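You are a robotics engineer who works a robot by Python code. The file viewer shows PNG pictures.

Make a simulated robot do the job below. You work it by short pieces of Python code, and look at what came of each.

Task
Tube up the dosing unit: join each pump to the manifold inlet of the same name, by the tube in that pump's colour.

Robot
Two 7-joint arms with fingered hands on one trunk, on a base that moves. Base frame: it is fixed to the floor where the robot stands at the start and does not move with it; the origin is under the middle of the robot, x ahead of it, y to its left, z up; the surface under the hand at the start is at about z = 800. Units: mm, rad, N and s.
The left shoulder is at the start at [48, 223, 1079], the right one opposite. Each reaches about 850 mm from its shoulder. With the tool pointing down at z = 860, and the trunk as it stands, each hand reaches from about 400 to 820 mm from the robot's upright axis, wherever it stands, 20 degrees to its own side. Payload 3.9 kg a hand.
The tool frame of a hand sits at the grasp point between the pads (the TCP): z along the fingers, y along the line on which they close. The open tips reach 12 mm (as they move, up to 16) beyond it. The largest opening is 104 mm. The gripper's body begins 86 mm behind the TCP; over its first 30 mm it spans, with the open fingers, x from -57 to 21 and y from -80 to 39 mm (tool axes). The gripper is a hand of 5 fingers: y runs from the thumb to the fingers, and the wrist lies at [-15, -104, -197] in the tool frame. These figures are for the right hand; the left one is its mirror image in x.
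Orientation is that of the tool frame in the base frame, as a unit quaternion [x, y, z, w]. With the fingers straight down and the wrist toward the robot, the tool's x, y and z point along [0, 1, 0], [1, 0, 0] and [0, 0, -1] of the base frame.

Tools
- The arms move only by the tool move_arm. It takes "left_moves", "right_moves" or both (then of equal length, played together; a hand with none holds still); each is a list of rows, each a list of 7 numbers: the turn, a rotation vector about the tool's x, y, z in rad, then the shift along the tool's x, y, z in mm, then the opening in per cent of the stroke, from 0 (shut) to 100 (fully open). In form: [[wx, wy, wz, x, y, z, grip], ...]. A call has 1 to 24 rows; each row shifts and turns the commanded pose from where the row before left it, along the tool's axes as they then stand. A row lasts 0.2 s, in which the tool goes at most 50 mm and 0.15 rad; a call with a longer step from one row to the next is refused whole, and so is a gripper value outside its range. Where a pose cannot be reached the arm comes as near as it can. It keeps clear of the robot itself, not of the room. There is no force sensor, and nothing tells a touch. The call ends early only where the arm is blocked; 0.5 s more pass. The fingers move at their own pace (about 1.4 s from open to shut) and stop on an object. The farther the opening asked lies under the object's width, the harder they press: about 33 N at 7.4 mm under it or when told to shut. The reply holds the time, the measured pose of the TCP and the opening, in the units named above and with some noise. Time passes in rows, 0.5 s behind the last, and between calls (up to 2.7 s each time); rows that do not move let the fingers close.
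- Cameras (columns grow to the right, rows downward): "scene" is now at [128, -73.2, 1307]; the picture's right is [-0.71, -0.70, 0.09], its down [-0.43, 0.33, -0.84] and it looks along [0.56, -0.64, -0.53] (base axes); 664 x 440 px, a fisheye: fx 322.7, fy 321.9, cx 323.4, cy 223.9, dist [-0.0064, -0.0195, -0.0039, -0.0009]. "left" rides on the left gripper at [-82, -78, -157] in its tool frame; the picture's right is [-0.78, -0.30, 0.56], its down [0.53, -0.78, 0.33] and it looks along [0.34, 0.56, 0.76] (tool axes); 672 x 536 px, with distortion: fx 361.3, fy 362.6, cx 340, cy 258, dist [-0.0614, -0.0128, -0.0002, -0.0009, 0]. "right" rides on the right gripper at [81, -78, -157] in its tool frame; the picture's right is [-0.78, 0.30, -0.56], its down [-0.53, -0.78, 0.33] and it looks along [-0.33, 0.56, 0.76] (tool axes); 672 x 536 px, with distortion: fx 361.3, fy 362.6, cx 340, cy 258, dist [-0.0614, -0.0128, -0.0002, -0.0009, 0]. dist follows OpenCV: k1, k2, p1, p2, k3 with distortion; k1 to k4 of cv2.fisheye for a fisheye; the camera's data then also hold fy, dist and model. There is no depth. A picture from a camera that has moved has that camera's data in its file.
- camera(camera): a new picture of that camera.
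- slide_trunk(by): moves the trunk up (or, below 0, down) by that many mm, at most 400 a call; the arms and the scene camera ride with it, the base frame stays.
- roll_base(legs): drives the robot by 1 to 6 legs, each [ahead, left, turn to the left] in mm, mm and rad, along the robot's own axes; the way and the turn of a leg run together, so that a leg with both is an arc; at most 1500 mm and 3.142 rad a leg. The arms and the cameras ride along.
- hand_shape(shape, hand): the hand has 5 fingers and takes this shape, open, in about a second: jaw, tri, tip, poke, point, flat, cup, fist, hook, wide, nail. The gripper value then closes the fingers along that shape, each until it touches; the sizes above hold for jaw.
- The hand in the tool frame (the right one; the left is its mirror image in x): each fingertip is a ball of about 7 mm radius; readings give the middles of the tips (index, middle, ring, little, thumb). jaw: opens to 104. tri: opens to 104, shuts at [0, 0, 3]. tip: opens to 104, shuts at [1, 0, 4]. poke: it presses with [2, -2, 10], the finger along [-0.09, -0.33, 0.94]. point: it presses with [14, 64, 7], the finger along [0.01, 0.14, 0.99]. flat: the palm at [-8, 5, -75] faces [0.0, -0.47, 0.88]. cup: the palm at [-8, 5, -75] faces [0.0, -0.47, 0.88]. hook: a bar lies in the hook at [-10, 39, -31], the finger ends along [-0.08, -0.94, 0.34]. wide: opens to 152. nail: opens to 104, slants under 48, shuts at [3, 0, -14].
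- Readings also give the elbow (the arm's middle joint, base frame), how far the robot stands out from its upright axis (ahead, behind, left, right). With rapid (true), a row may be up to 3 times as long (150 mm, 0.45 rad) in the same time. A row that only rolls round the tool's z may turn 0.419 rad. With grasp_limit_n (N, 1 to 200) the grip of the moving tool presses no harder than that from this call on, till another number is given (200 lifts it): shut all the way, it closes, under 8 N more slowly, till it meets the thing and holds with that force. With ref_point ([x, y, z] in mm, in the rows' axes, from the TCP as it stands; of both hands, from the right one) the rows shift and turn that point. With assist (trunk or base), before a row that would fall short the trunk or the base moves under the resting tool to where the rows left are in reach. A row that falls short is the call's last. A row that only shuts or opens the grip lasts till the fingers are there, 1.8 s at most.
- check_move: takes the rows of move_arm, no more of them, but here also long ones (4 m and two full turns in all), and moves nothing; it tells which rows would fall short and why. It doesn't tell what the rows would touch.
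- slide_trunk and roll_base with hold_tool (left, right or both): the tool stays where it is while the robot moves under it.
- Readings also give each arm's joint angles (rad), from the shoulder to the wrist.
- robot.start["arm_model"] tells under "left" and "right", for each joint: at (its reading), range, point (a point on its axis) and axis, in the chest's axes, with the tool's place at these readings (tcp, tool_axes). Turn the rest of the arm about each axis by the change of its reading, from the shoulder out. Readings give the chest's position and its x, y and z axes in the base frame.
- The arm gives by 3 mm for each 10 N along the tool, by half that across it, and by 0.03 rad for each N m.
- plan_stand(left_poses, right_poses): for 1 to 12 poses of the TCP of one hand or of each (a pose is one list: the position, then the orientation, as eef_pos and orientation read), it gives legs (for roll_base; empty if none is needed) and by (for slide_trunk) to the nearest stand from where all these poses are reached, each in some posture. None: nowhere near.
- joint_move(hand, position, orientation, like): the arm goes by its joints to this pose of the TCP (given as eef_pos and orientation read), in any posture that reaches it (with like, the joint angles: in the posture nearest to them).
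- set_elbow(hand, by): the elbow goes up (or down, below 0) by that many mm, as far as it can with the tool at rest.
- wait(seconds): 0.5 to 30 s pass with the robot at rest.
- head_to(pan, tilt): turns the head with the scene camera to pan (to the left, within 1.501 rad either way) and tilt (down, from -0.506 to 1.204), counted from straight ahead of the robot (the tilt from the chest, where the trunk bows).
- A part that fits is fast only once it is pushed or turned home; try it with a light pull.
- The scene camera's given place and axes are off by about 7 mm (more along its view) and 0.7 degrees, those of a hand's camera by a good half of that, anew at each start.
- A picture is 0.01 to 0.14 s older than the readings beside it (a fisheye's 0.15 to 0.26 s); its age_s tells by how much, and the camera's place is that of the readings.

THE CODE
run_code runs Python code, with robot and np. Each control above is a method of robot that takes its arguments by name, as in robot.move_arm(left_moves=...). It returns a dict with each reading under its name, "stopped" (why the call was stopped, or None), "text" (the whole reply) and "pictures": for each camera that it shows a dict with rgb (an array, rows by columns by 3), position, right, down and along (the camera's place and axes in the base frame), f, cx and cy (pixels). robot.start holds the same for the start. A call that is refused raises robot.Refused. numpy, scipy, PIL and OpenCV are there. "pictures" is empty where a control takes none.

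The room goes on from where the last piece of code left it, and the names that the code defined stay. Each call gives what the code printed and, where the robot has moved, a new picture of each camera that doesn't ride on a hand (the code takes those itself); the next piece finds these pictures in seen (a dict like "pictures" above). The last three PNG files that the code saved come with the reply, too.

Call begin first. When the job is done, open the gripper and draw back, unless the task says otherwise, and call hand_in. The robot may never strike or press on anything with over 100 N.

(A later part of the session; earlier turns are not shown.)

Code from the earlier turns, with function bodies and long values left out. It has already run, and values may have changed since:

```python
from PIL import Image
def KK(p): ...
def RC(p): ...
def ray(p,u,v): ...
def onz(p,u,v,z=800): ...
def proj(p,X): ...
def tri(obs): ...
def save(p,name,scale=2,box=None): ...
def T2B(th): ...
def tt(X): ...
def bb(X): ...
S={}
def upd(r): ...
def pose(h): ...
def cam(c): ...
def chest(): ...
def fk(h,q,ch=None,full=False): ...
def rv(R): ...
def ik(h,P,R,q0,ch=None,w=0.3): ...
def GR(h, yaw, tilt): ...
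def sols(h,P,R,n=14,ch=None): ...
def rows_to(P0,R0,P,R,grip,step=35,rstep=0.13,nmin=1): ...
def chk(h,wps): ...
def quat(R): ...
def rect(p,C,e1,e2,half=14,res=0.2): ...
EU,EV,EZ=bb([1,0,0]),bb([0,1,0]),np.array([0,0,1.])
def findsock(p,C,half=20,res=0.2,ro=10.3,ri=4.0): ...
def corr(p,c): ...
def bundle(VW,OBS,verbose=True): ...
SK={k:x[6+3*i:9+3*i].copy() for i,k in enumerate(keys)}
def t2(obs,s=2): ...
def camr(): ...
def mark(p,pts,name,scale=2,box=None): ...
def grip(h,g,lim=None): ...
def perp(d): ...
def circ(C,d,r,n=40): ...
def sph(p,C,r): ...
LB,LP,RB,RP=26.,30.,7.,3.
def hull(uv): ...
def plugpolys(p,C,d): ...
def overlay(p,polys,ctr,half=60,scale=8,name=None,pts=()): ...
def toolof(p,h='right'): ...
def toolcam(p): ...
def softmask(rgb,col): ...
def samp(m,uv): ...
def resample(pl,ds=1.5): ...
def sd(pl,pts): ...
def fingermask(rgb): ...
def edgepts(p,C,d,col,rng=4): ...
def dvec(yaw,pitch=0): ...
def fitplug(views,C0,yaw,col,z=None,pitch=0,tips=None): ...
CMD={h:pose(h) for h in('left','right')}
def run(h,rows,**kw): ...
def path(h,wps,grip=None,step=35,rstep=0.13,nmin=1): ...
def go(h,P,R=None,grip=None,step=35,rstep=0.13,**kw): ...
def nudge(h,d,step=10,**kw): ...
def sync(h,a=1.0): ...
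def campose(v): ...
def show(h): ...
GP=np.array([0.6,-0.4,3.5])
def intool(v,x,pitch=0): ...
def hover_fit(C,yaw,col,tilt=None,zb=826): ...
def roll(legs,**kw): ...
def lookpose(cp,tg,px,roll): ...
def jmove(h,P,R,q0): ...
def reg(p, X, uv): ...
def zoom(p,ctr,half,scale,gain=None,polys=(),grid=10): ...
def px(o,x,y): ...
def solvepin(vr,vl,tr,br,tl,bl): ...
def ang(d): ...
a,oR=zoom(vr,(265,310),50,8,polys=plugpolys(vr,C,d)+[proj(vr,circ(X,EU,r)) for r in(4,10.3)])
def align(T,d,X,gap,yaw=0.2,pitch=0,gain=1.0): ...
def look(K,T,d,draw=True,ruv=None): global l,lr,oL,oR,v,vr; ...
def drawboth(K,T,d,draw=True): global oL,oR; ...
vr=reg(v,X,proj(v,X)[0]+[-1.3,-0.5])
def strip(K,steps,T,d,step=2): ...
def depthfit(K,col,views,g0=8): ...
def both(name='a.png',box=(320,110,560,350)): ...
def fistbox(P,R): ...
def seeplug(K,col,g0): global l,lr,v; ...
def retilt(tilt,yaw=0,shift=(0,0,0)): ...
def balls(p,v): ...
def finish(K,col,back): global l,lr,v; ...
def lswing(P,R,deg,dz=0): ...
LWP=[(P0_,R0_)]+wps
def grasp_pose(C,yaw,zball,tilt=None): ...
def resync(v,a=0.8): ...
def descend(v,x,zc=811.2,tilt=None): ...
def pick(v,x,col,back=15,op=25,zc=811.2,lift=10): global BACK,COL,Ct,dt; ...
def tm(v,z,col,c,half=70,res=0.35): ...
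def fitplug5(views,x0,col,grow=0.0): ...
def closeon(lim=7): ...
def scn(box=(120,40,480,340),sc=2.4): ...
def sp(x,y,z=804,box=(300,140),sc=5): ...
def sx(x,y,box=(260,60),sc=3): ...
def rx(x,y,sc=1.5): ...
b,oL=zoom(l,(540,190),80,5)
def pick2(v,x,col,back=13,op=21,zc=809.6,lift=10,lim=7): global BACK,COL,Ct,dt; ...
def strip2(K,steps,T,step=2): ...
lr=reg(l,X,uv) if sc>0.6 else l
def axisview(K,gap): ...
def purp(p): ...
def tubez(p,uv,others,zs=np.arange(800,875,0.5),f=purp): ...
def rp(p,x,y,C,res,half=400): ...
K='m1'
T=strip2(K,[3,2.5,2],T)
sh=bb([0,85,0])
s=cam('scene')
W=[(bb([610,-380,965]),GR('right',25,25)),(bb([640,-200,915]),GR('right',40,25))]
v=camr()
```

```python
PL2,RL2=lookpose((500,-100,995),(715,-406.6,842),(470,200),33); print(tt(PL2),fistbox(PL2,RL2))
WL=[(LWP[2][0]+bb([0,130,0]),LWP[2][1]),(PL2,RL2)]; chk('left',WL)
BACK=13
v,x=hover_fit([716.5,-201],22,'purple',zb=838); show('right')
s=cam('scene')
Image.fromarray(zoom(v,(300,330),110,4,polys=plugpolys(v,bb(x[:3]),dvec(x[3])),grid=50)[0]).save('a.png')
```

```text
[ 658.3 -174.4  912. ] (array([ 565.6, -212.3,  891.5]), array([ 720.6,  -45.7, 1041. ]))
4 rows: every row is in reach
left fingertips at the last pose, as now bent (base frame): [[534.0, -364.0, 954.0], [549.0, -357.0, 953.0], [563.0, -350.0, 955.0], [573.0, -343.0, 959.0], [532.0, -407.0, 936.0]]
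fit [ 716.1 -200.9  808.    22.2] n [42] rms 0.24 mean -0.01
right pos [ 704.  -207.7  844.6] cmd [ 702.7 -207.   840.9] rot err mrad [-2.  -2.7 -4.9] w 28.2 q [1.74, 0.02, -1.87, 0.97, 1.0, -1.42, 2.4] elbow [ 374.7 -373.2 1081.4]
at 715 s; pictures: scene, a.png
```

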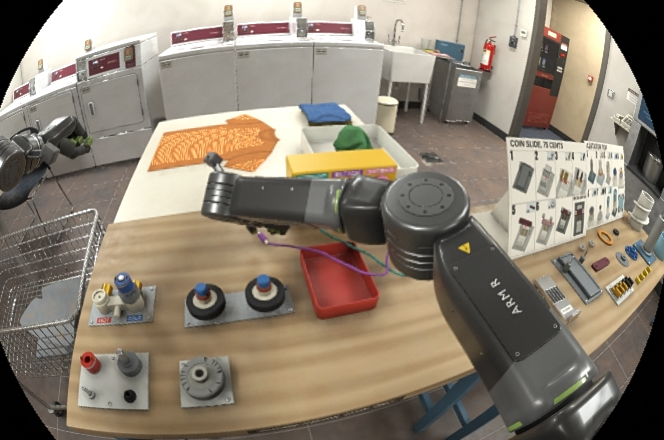

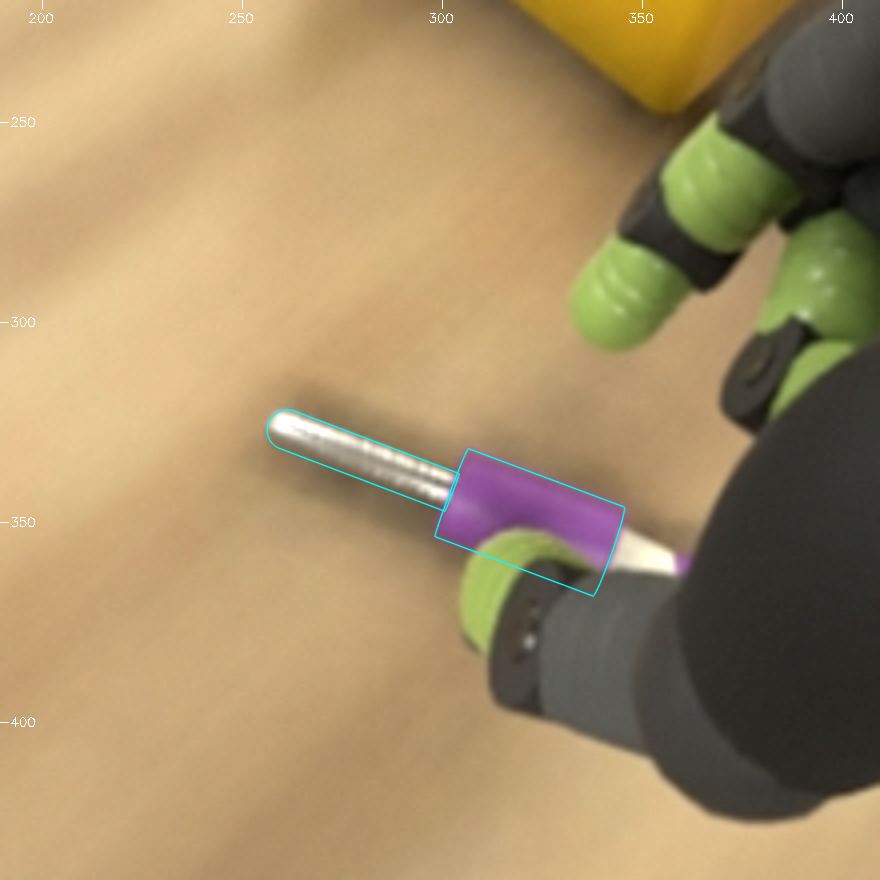

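```python
pick2(v,x,'purple',zc=810.3,op=22)
```

```text
width 21.2 [[1.3, 16.3, 4.2], [-8.5, -4.5, -48.1], [-25.3, -6.7, -55.8], [-35.4, -8.3, -61.9], [-0.5, -17.3, 1.6]]
resync [ 0.9 -0.8  3.5] [-1.1 -2.9 -4.5]
fit [ 716.3 -201.   808.    21.8] n [55] rms 0.38 mean 0.14
resync [ 0.4 -0.2 -0.9] [3.7 0.6 2.6]
trim [ 0.3 -0.3  0. ]
fit [ 717.4 -201.6  808.    22.7] n [34] rms 0.36 mean 0.09
in tool (array([11.5,  0.2, 11.3]), array([ 0.9, -0. ,  0.4])) cam tcp [ 703.2 -207.2  813.3]
right pos [ 703.5 -206.5  812.2] cmd [ 702.9 -207.3  810.3] rot err mrad [1.9 4.9 0.8] w 22.3 q [1.68, 0.0, -1.88, 0.94, 0.96, -1.38, 2.43] elbow [ 375.7 -368.6 1061.6]
[[-0.3, 18.5, 3.4], [-8.2, -4.3, -46.7], [-24.3, -6.5, -55.8], [-35.4, -8.3, -61.9], [0.1, -19.3, 3.3]]
width 8.3 [[1.2, 12.3, 4.6], [-8.2, -4.3, -46.7], [-24.3, -6.5, -55.8], [-35.4, -8.3, -61.9], [0.7, -14.5, 3.0]]
5.9 [[1.0, 8.5, 4.1], [-7.1, -2.2, -54.9], [-24.7, -6.4, -62.3], [-35.5, -8.1, -68.5], [0.5, -14.5, 3.2]]
[1.  9.9 4. ] [  0.5 -14.5   3.2] dist 24.4 7.6
at 721 s; pictures: scene, a.png
```

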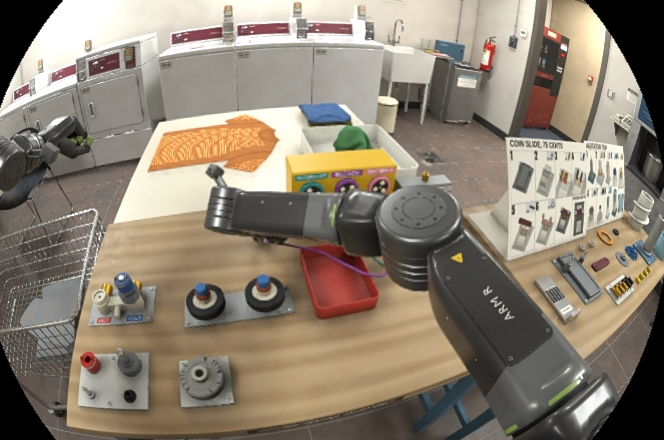

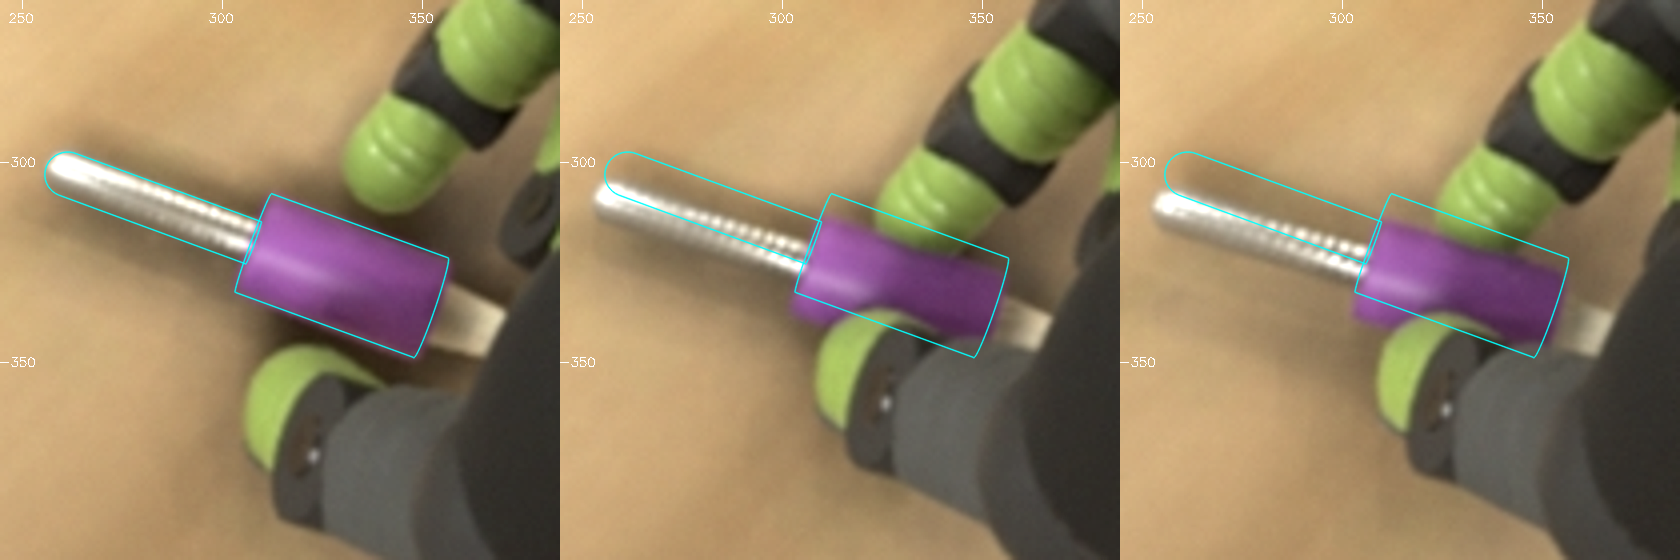

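```python
K='p2'; X=bb(SK[K])
Ct=np.array([12.0,-2.4,10.5]); dt=np.array([0.906,-0.07,0.423]); dt/=np.linalg.norm(dt)
W=[(bb([695,-210,850]),GR('right',20,25)),(bb([662,-250,870]),GR('right',12,25)),(bb([657,-340,870]),GR('right',3,25)),(bb([660,-406,868]),GR('right',-1,25))]
run('right',path('right',W,step=11,rstep=0.07)); print(S['right_fingertips']); show('right')
v=camr(); s=cam('scene')
Image.fromarray(np.hstack([zoom(v,(300,330),130,3,polys=plugpolys(toolcam(v),Ct,dt),grid=50)[0],zoom(s,(370,240),130,3,grid=50)[0]])).save('a.png')
```

```text
[[1.0, 9.9, 4.0], [-7.8, -3.4, -54.1], [-25.1, -5.8, -61.2], [-35.8, -7.1, -66.5], [1.1, -15.7, 4.4]]
right pos [ 660.  -405.3  866.9] cmd [ 660. -406.  868.] rot err mrad [ 0.3 -3.   2.2] w 6.6 q [1.81, 0.44, -1.87, 1.31, 1.03, -1.64, 2.63] elbow [ 349.8 -507.1 1105.5]
at 727 s; pictures: scene, a.png
```

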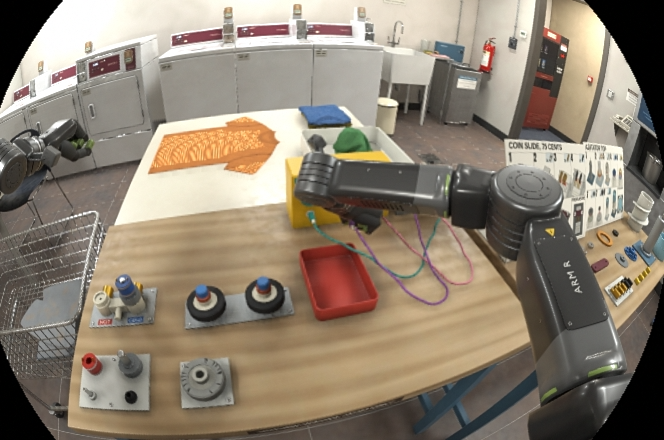

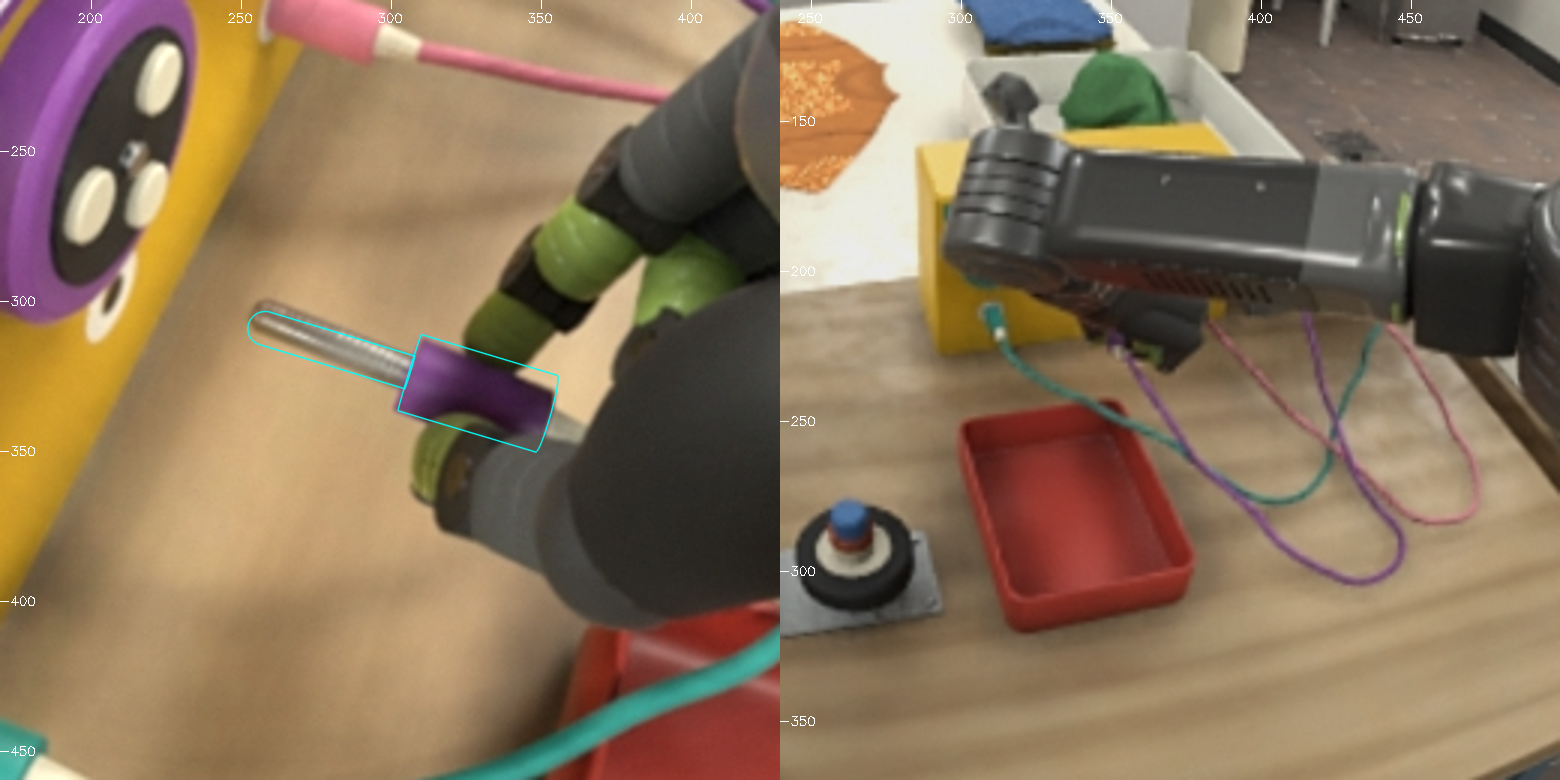

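```python
go('right',bb([674,SK[K][1]-1,847]),None,step=7)
run('left',path('left',WL,step=35,rstep=0.13)); show('left'); print(S['right_fingertips'])
v=camr(); Pc,Rc=campose(v); d=Rc@dt; T=Pc+Rc@Ct+(LP-RP)*d; print(tt(T)-SK[K],ang(d))
look(K,T,d)
```

```text
left pos [ 657.8 -171.4  908.4] cmd [ 658.3 -174.4  912. ] rot err mrad [-6.3 -4.2  3. ] w 0.2 q [1.9, 0.47, -2.12, 1.42, -1.92, -0.14, -2.55] elbow [ 350.3  194.5 1127.7]
[[1.0, 9.9, 4.0], [-7.8, -3.4, -54.1], [-25.1, -5.8, -61.2], [-35.8, -7.1, -66.5], [-0.1, -13.5, 3.3]]
[-20.    0.3   0.8] (np.float64(2.953760831420881), np.float64(0.009424867929625113))
left sock [-4.4 -0.9] 0.98; right sock [ 0.9 -0.1] 0.78
(218, 260, 8) (421, 159, 10)
at 732 s; pictures: scene, a.png
```

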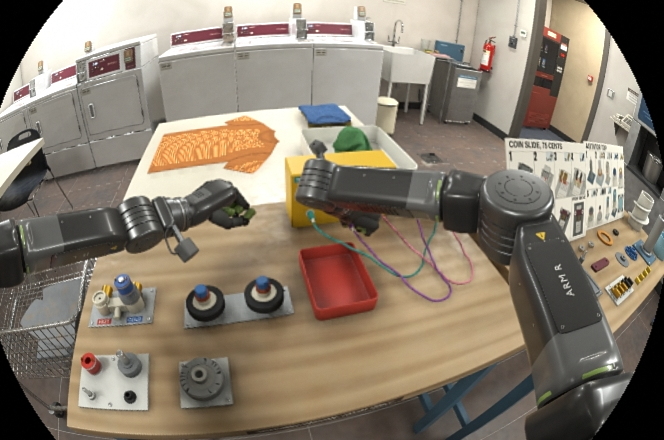

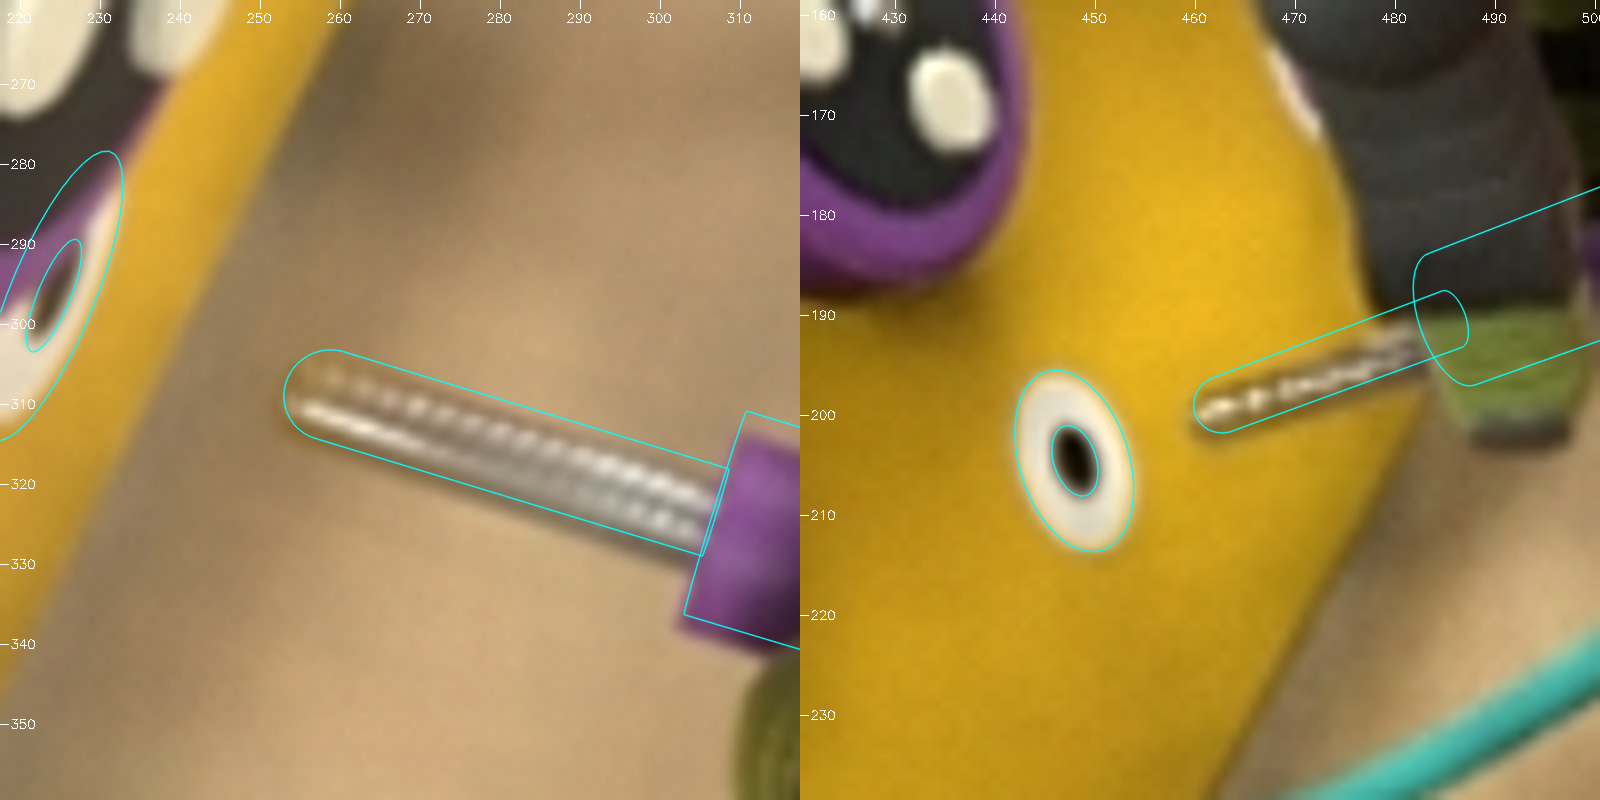

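```python
T,d,e=solvepin(vr,lr,px(oR,327,403),px(oR,706,526),px(oL,418,414),px(oL,630,348)); print(tt(T)-SK[K],ang(d),e)
T,d=align(T,d,X,9,gain=0.7); upd(robot.wait(seconds=0.5)); look(K,T,d); print(tt(campose(v)[0]),tt(CMD['right'][0]))
```

```text
[-19.8   1.    0.3] (np.float64(3.070289486992864), np.float64(3.125033680724011)) [0.3588251992380811, 0.35882519923819733]
left sock [-4.5 -0.6] 0.96; right sock [-5.3  6.6] 0.30
(218, 260, 8) (421, 160, 10)
[ 684.  -407.7  848.6] [ 685.  -407.1  848.3]
at 733 s; pictures: scene, a.png
```

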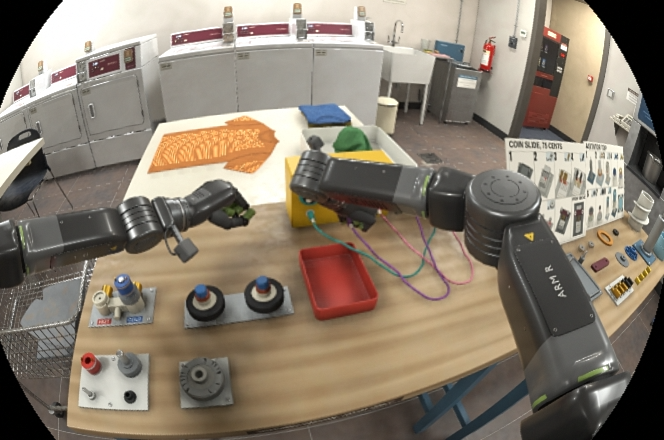

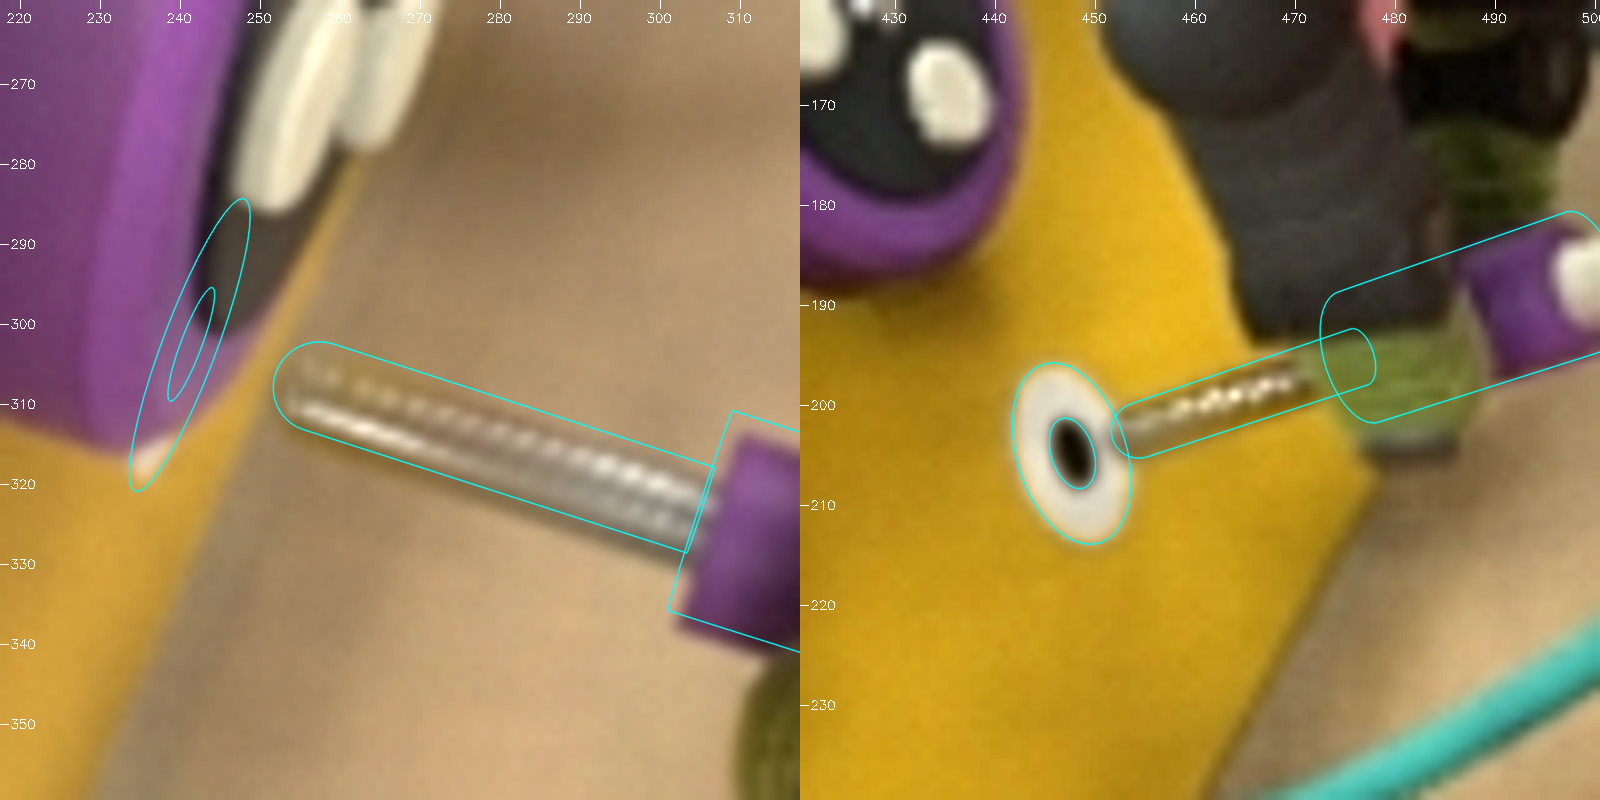

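```python
T=strip2(K,[[5.5,-0.8,0],3.5],T)
```

```text
depth cmd -0.5 tcp [ 691.  -409.2  846.8] [ 691.  -408.2  847.8] cmd [ 690.5 -407.9  848.3] [1.  9.9 4. ] [ -0.1 -13.5   3.3]
depth cmd 3.0 tcp [ 693.1 -408.1  847.3] [ 693.8 -407.6  847.5] cmd [ 694.  -407.9  848.3] [1.  9.9 4. ] [ -0.1 -13.5   3.3]
at 735 s; pictures: scene, a.png
```

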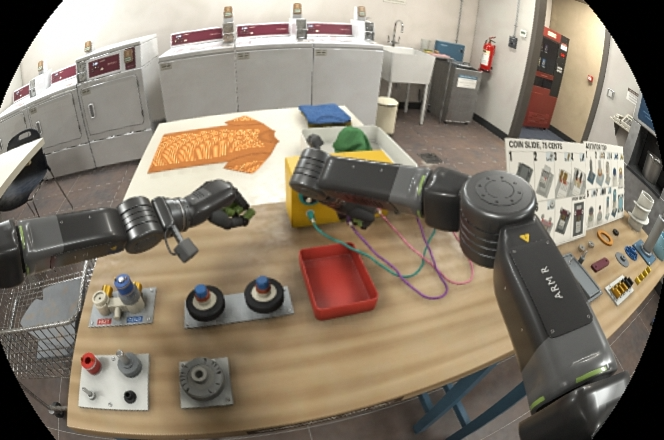

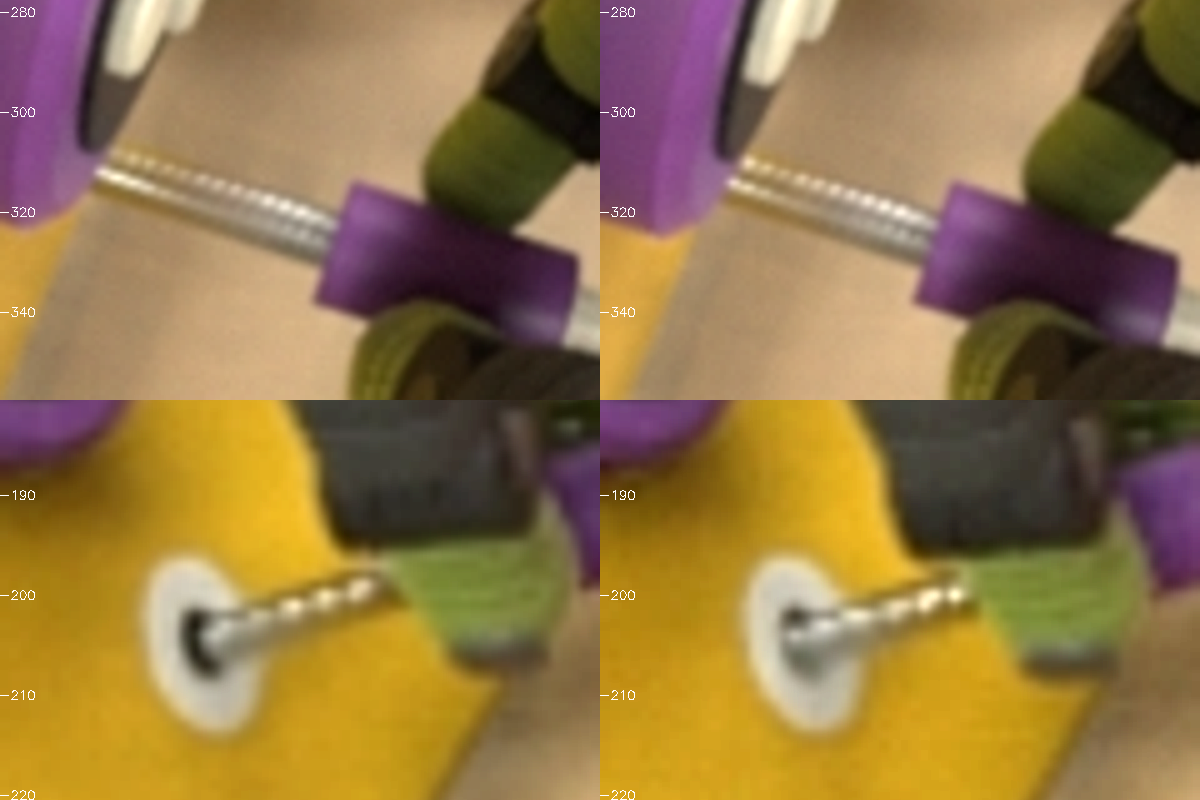

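```python
T=strip2(K,[[3,0,0.7],[3,0.2,0],[3,0.2,0]],T)
```

```text
depth cmd 6.0 tcp [ 697.  -407.5  847.7] [ 697.8 -406.6  848.5] cmd [ 697.  -407.9  849. ] [1.  9.9 4. ] [ -0.1 -13.5   3.3]
depth cmd 9.0 tcp [ 698.6 -406.2  848.5] [ 701.3 -407.9  848. ] cmd [ 700.  -407.7  849. ] [1.  9.9 4. ] [ -0.1 -13.5   3.3]
depth cmd 12.0 tcp [ 701.9 -407.6  848.6] [ 703.8 -407.   847.9] cmd [ 703.  -407.5  849. ] [1.  9.9 4. ] [ -0.1 -13.5   3.3]
at 738 s; pictures: scene, a.png
```

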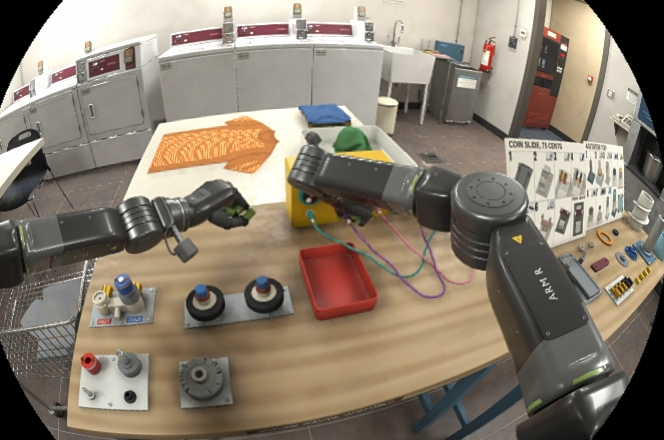

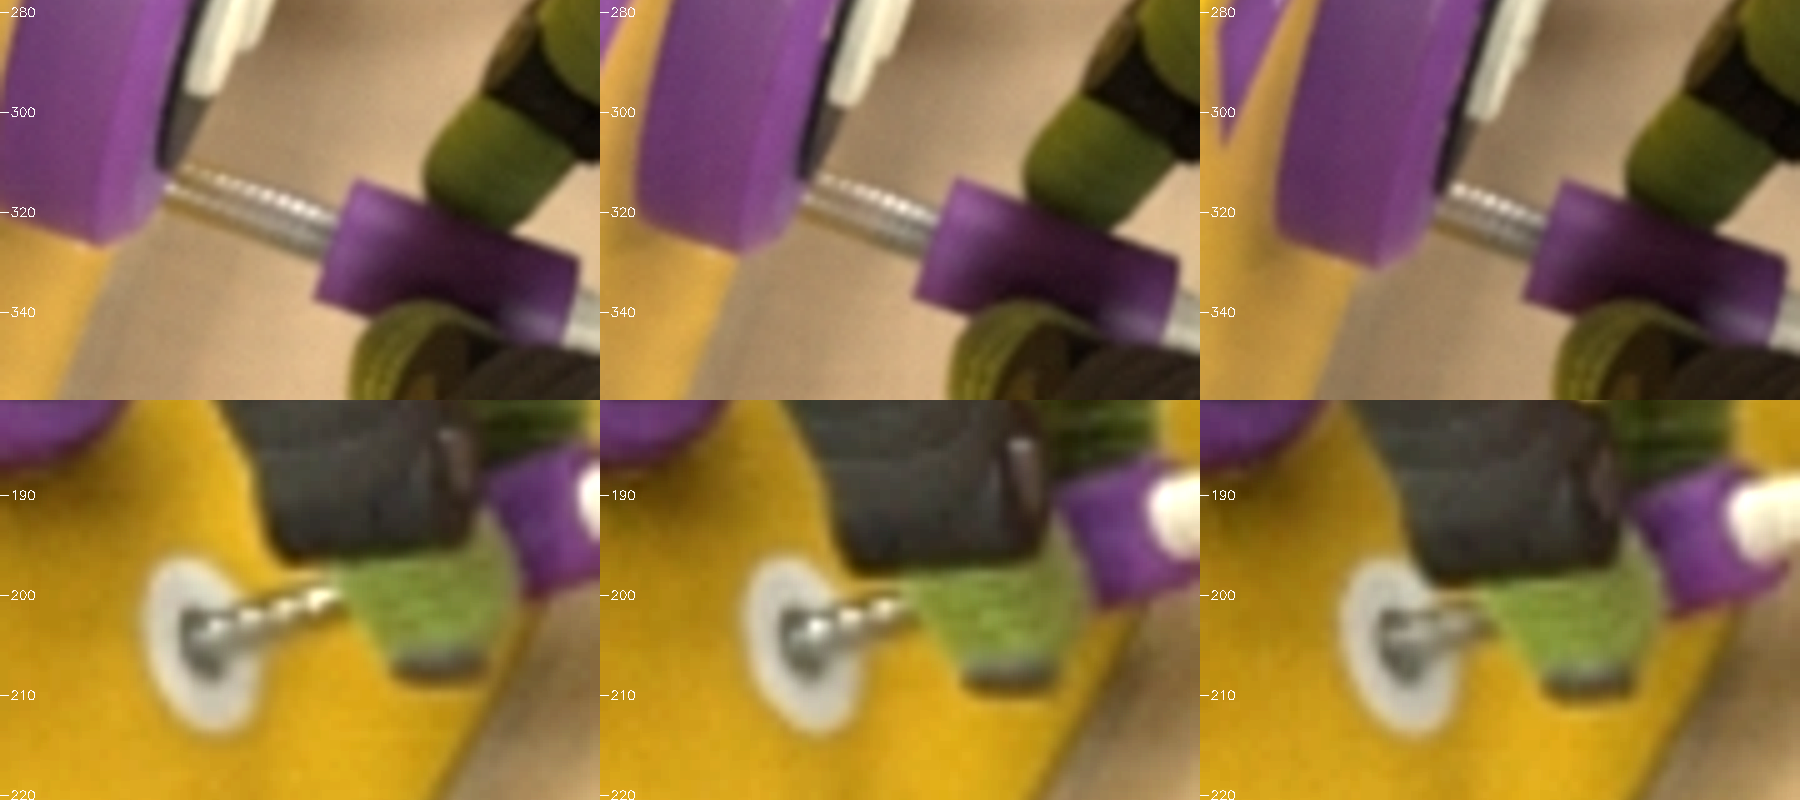

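```python
T=strip2(K,[[3,0.2,0.9],[3,0.2,0],2.5],T)
```

```text
depth cmd 15.0 tcp [ 704.  -407.   849.2] [ 704.9 -407.7  849.8] cmd [ 706.  -407.3  849.9] [ 0.9 10.   5.1] [ -0.1 -13.5   3.3]
depth cmd 18.0 tcp [ 706.8 -408.2  850.5] [ 707.6 -406.9  849.4] cmd [ 709.  -407.1  849.9] [ 2.6 10.3  5.4] [ -0.1 -13.5   3.3]
depth cmd 20.5 tcp [ 710.3 -408.1  848.7] [ 711.3 -408.3  849.4] cmd [ 711.5 -407.1  849.9] [ 2.6 10.3  5.4] [ -0.1 -14.    3.7]
at 740 s; pictures: scene, a.png
```

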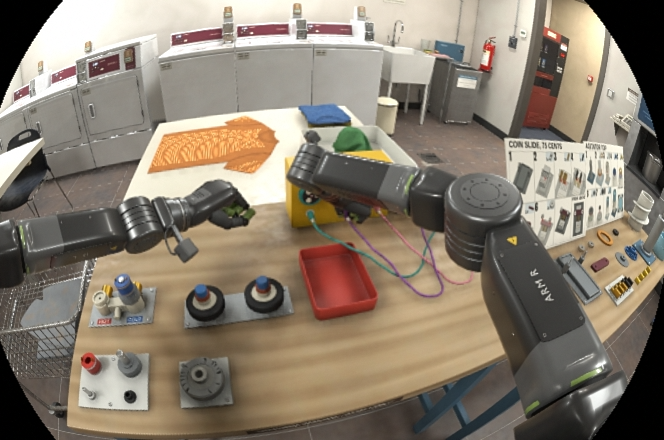

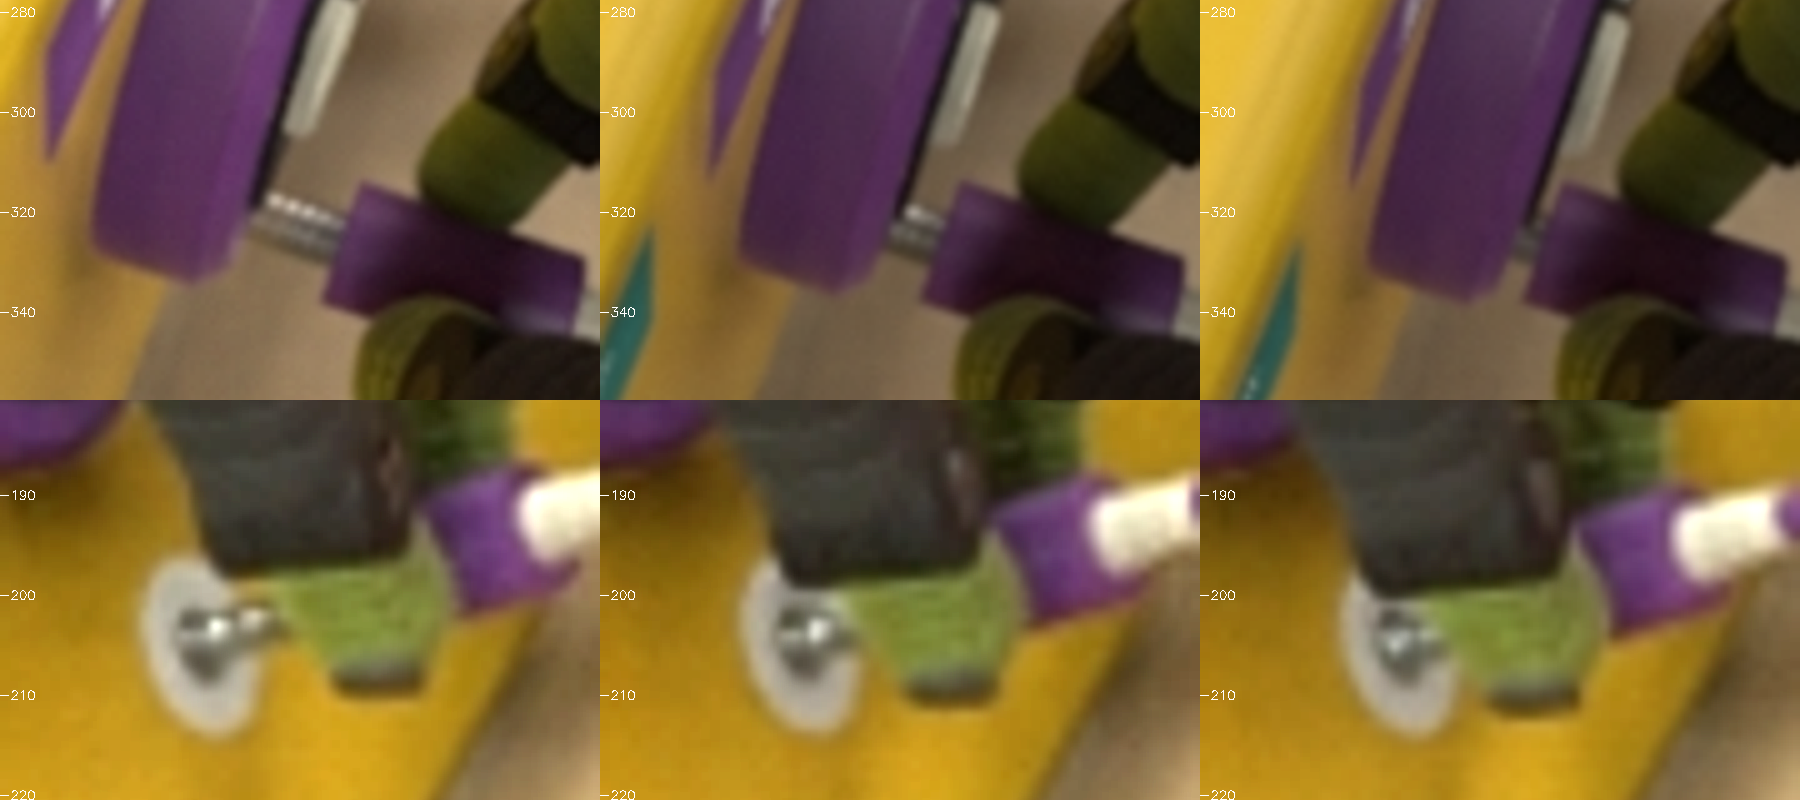

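```python
nudge('right',[-2,0,-0.5],step=2); grip('right',24)
bm=tt(CMD['right'][0]+CMD['right'][1]@GP); print(bm)
retilt(45,0,(704-bm[0],SK[K][1]+0.3-bm[1],841.3-bm[2]))
x=seeplug(K,'purple',12); show('right')
print('ball mid',tt(campose(v)[0]+campose(v)[1]@GP), 'cmd',tt(CMD['right'][0]+CMD['right'][1]@GP))
```

```text
width 24.0 [[-0.1, 20.5, 4.0], [-9.1, -4.1, -49.0], [-25.0, -7.2, -58.1], [-36.0, -8.1, -63.2], [1.0, -20.8, 2.1]]
[ 711.4 -406.8  846.4]
fit [ 723.7 -407.   841.7   -0.3] n [76] rms 0.41 mean -0.12
front centre rel socket [-12.1  -0.4  -0. ] yaw -0.3 in tool [15.5 -0.4 17.4]  balls behind front: 20.4
right pos [ 701.3 -406.1  842.1] cmd [ 701.1 -406.7  843.4] rot err mrad [ 3.5 -1.2  3.7] w 23.5 q [1.69, 0.44, -1.9, 1.34, 0.68, -1.48, 2.94] elbow [ 349.3 -509.3 1067.3]
ball mid [ 703.3 -407.   841. ] cmd [ 704.  -406.3  841.3]
at 744 s; pictures: scene, a.png
```

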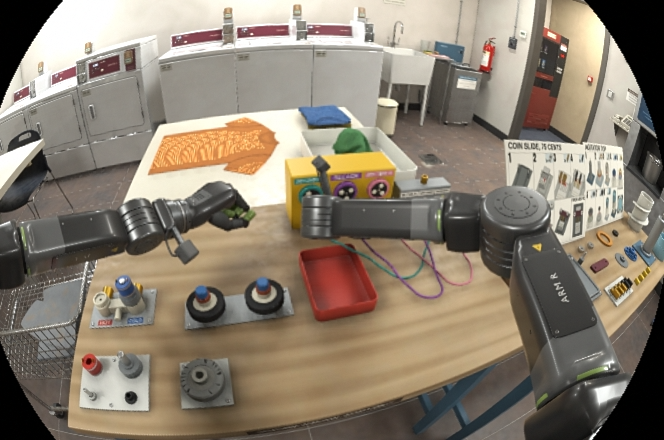

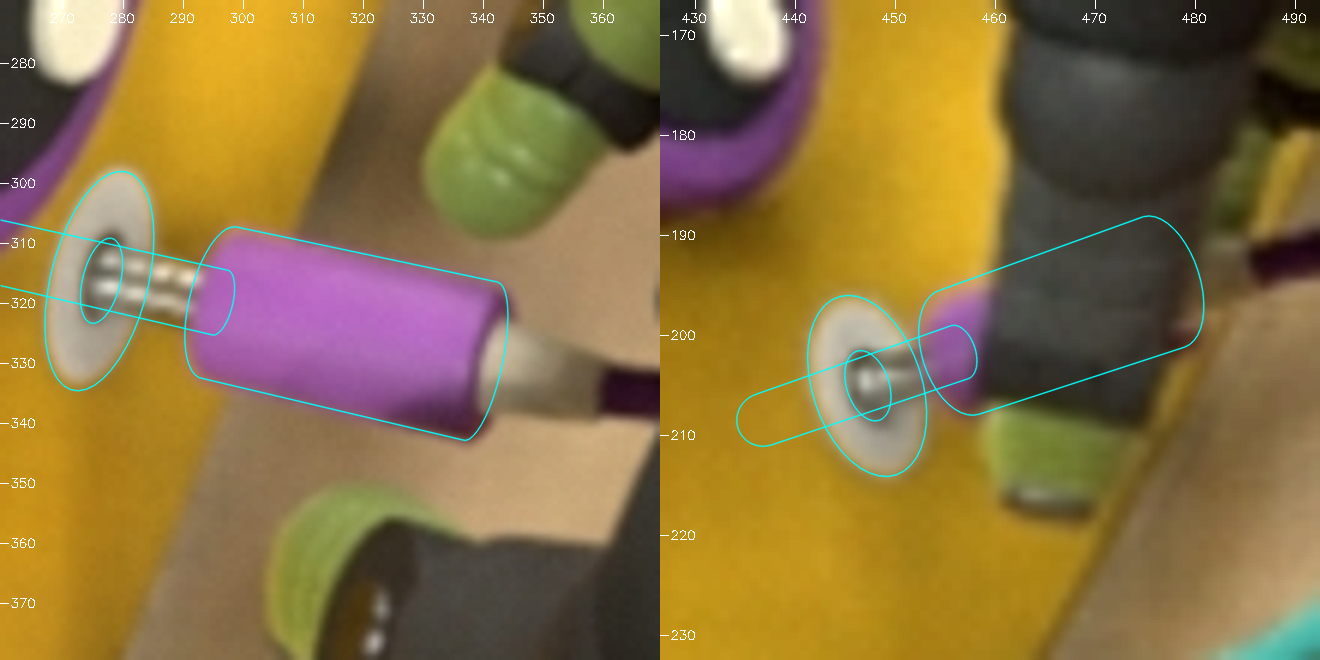

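```python
nudge('right',[0.8,0,0.9],step=2)
grip('right',0,30); upd(robot.wait(seconds=0.5))
T=X+(18-RP)*EU
T=strip2(K,[0,[5,0.3,0],[5,0.7,0]],T)
```

```text
width 5.1 [[1.3, 11.1, 5.2], [-8.5, -2.8, -52.7], [-25.3, -6.8, -61.2], [-36.0, -7.8, -66.1], [0.2, -9.6, 1.8]]
depth cmd 18.0 tcp [ 701.9 -406.7  843. ] [ 702.8 -405.1  843. ] cmd [ 701.9 -406.7  844.3] [ 1.3 11.1  5.2] [ 0.2 -9.6  1.8]
depth cmd 23.0 tcp [ 703.3 -407.   843.6] [ 704.  -405.8  844.2] cmd [ 706.9 -406.4  844.3] [ 1.3 11.1  5.2] [-1.5 -8.8  1.9]
depth cmd 28.0 tcp [ 706.2 -406.9  842.8] [ 706.9 -404.4  843.6] cmd [ 711.9 -405.7  844.3] [ 0.5 12.1  5.2] [-1.8 -9.3  2.1]
at 749 s; pictures: scene, a.png
```

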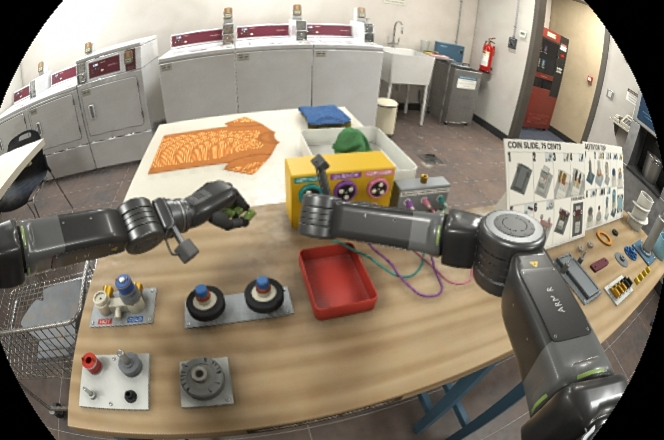

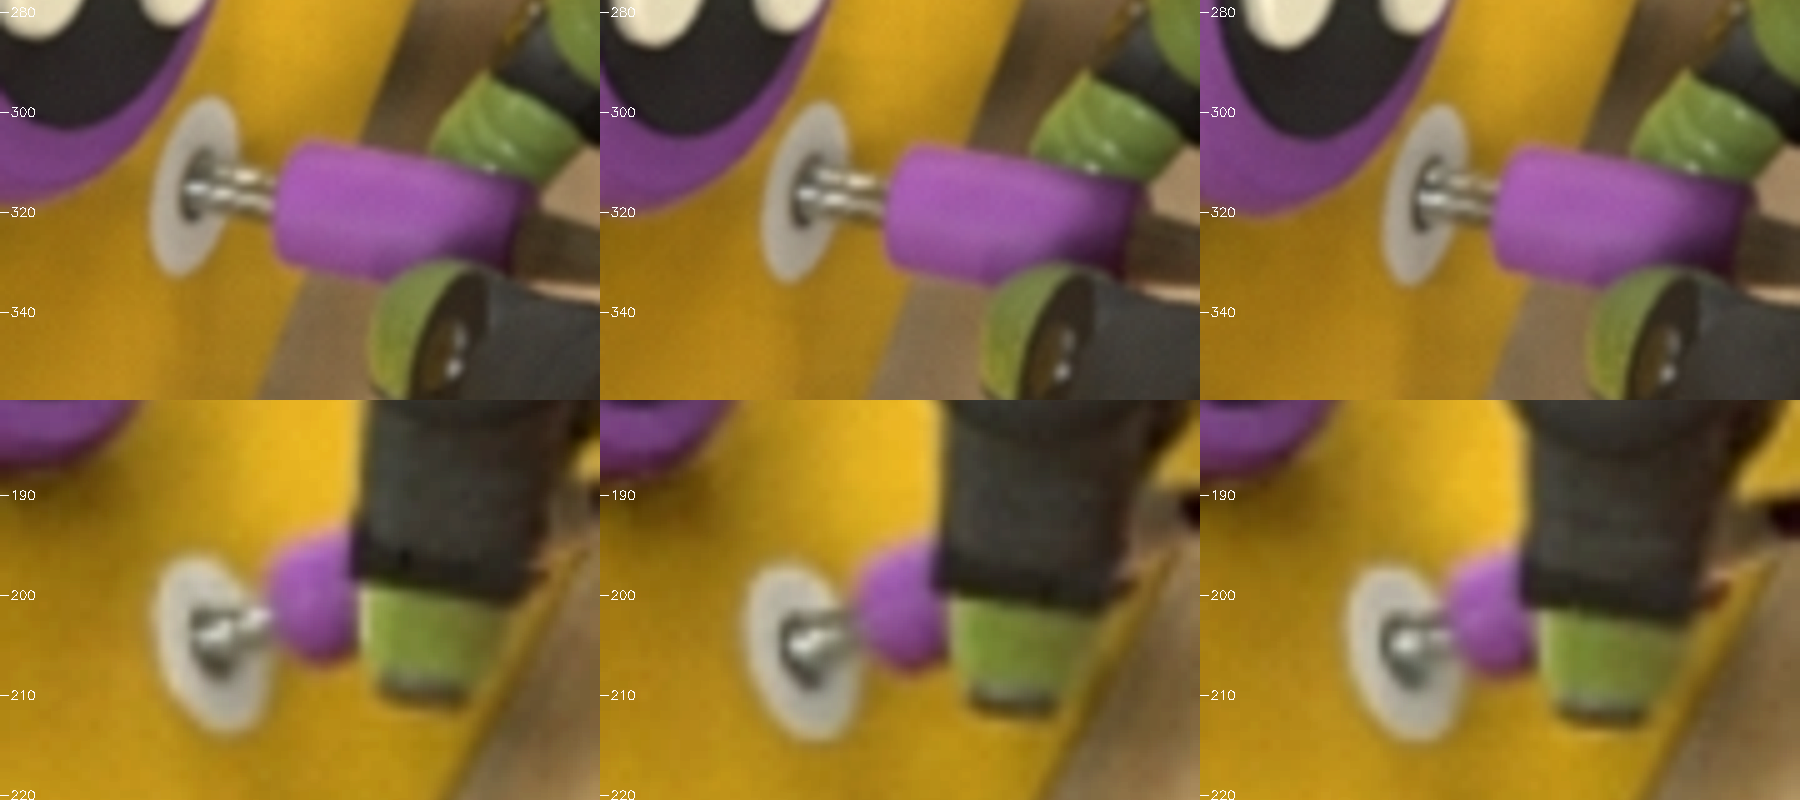

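```python
T=strip2(K,[3.5,3.5,3.5],T)
```

```text
depth cmd 31.5 tcp [ 710.6 -406.   843.1] [ 711.7 -405.5  843.6] cmd [ 715.4 -405.7  844.3] [ 0.9 11.7  4.8] [-1.5 -9.2  1.3]
depth cmd 35.0 tcp [ 713.6 -406.   844.1] [ 716.  -404.5  843.7] cmd [ 718.9 -405.7  844.3] [-0.2 12.2  4.9] [-1.5 -9.2  1.3]
depth cmd 38.5 tcp [ 717.5 -405.7  842.1] [ 716.6 -405.6  842.7] cmd [ 722.4 -405.7  844.3] [-0.2 12.2  4.9] [-2.3 -8.5  2. ]
at 751 s; pictures: scene, a.png
```

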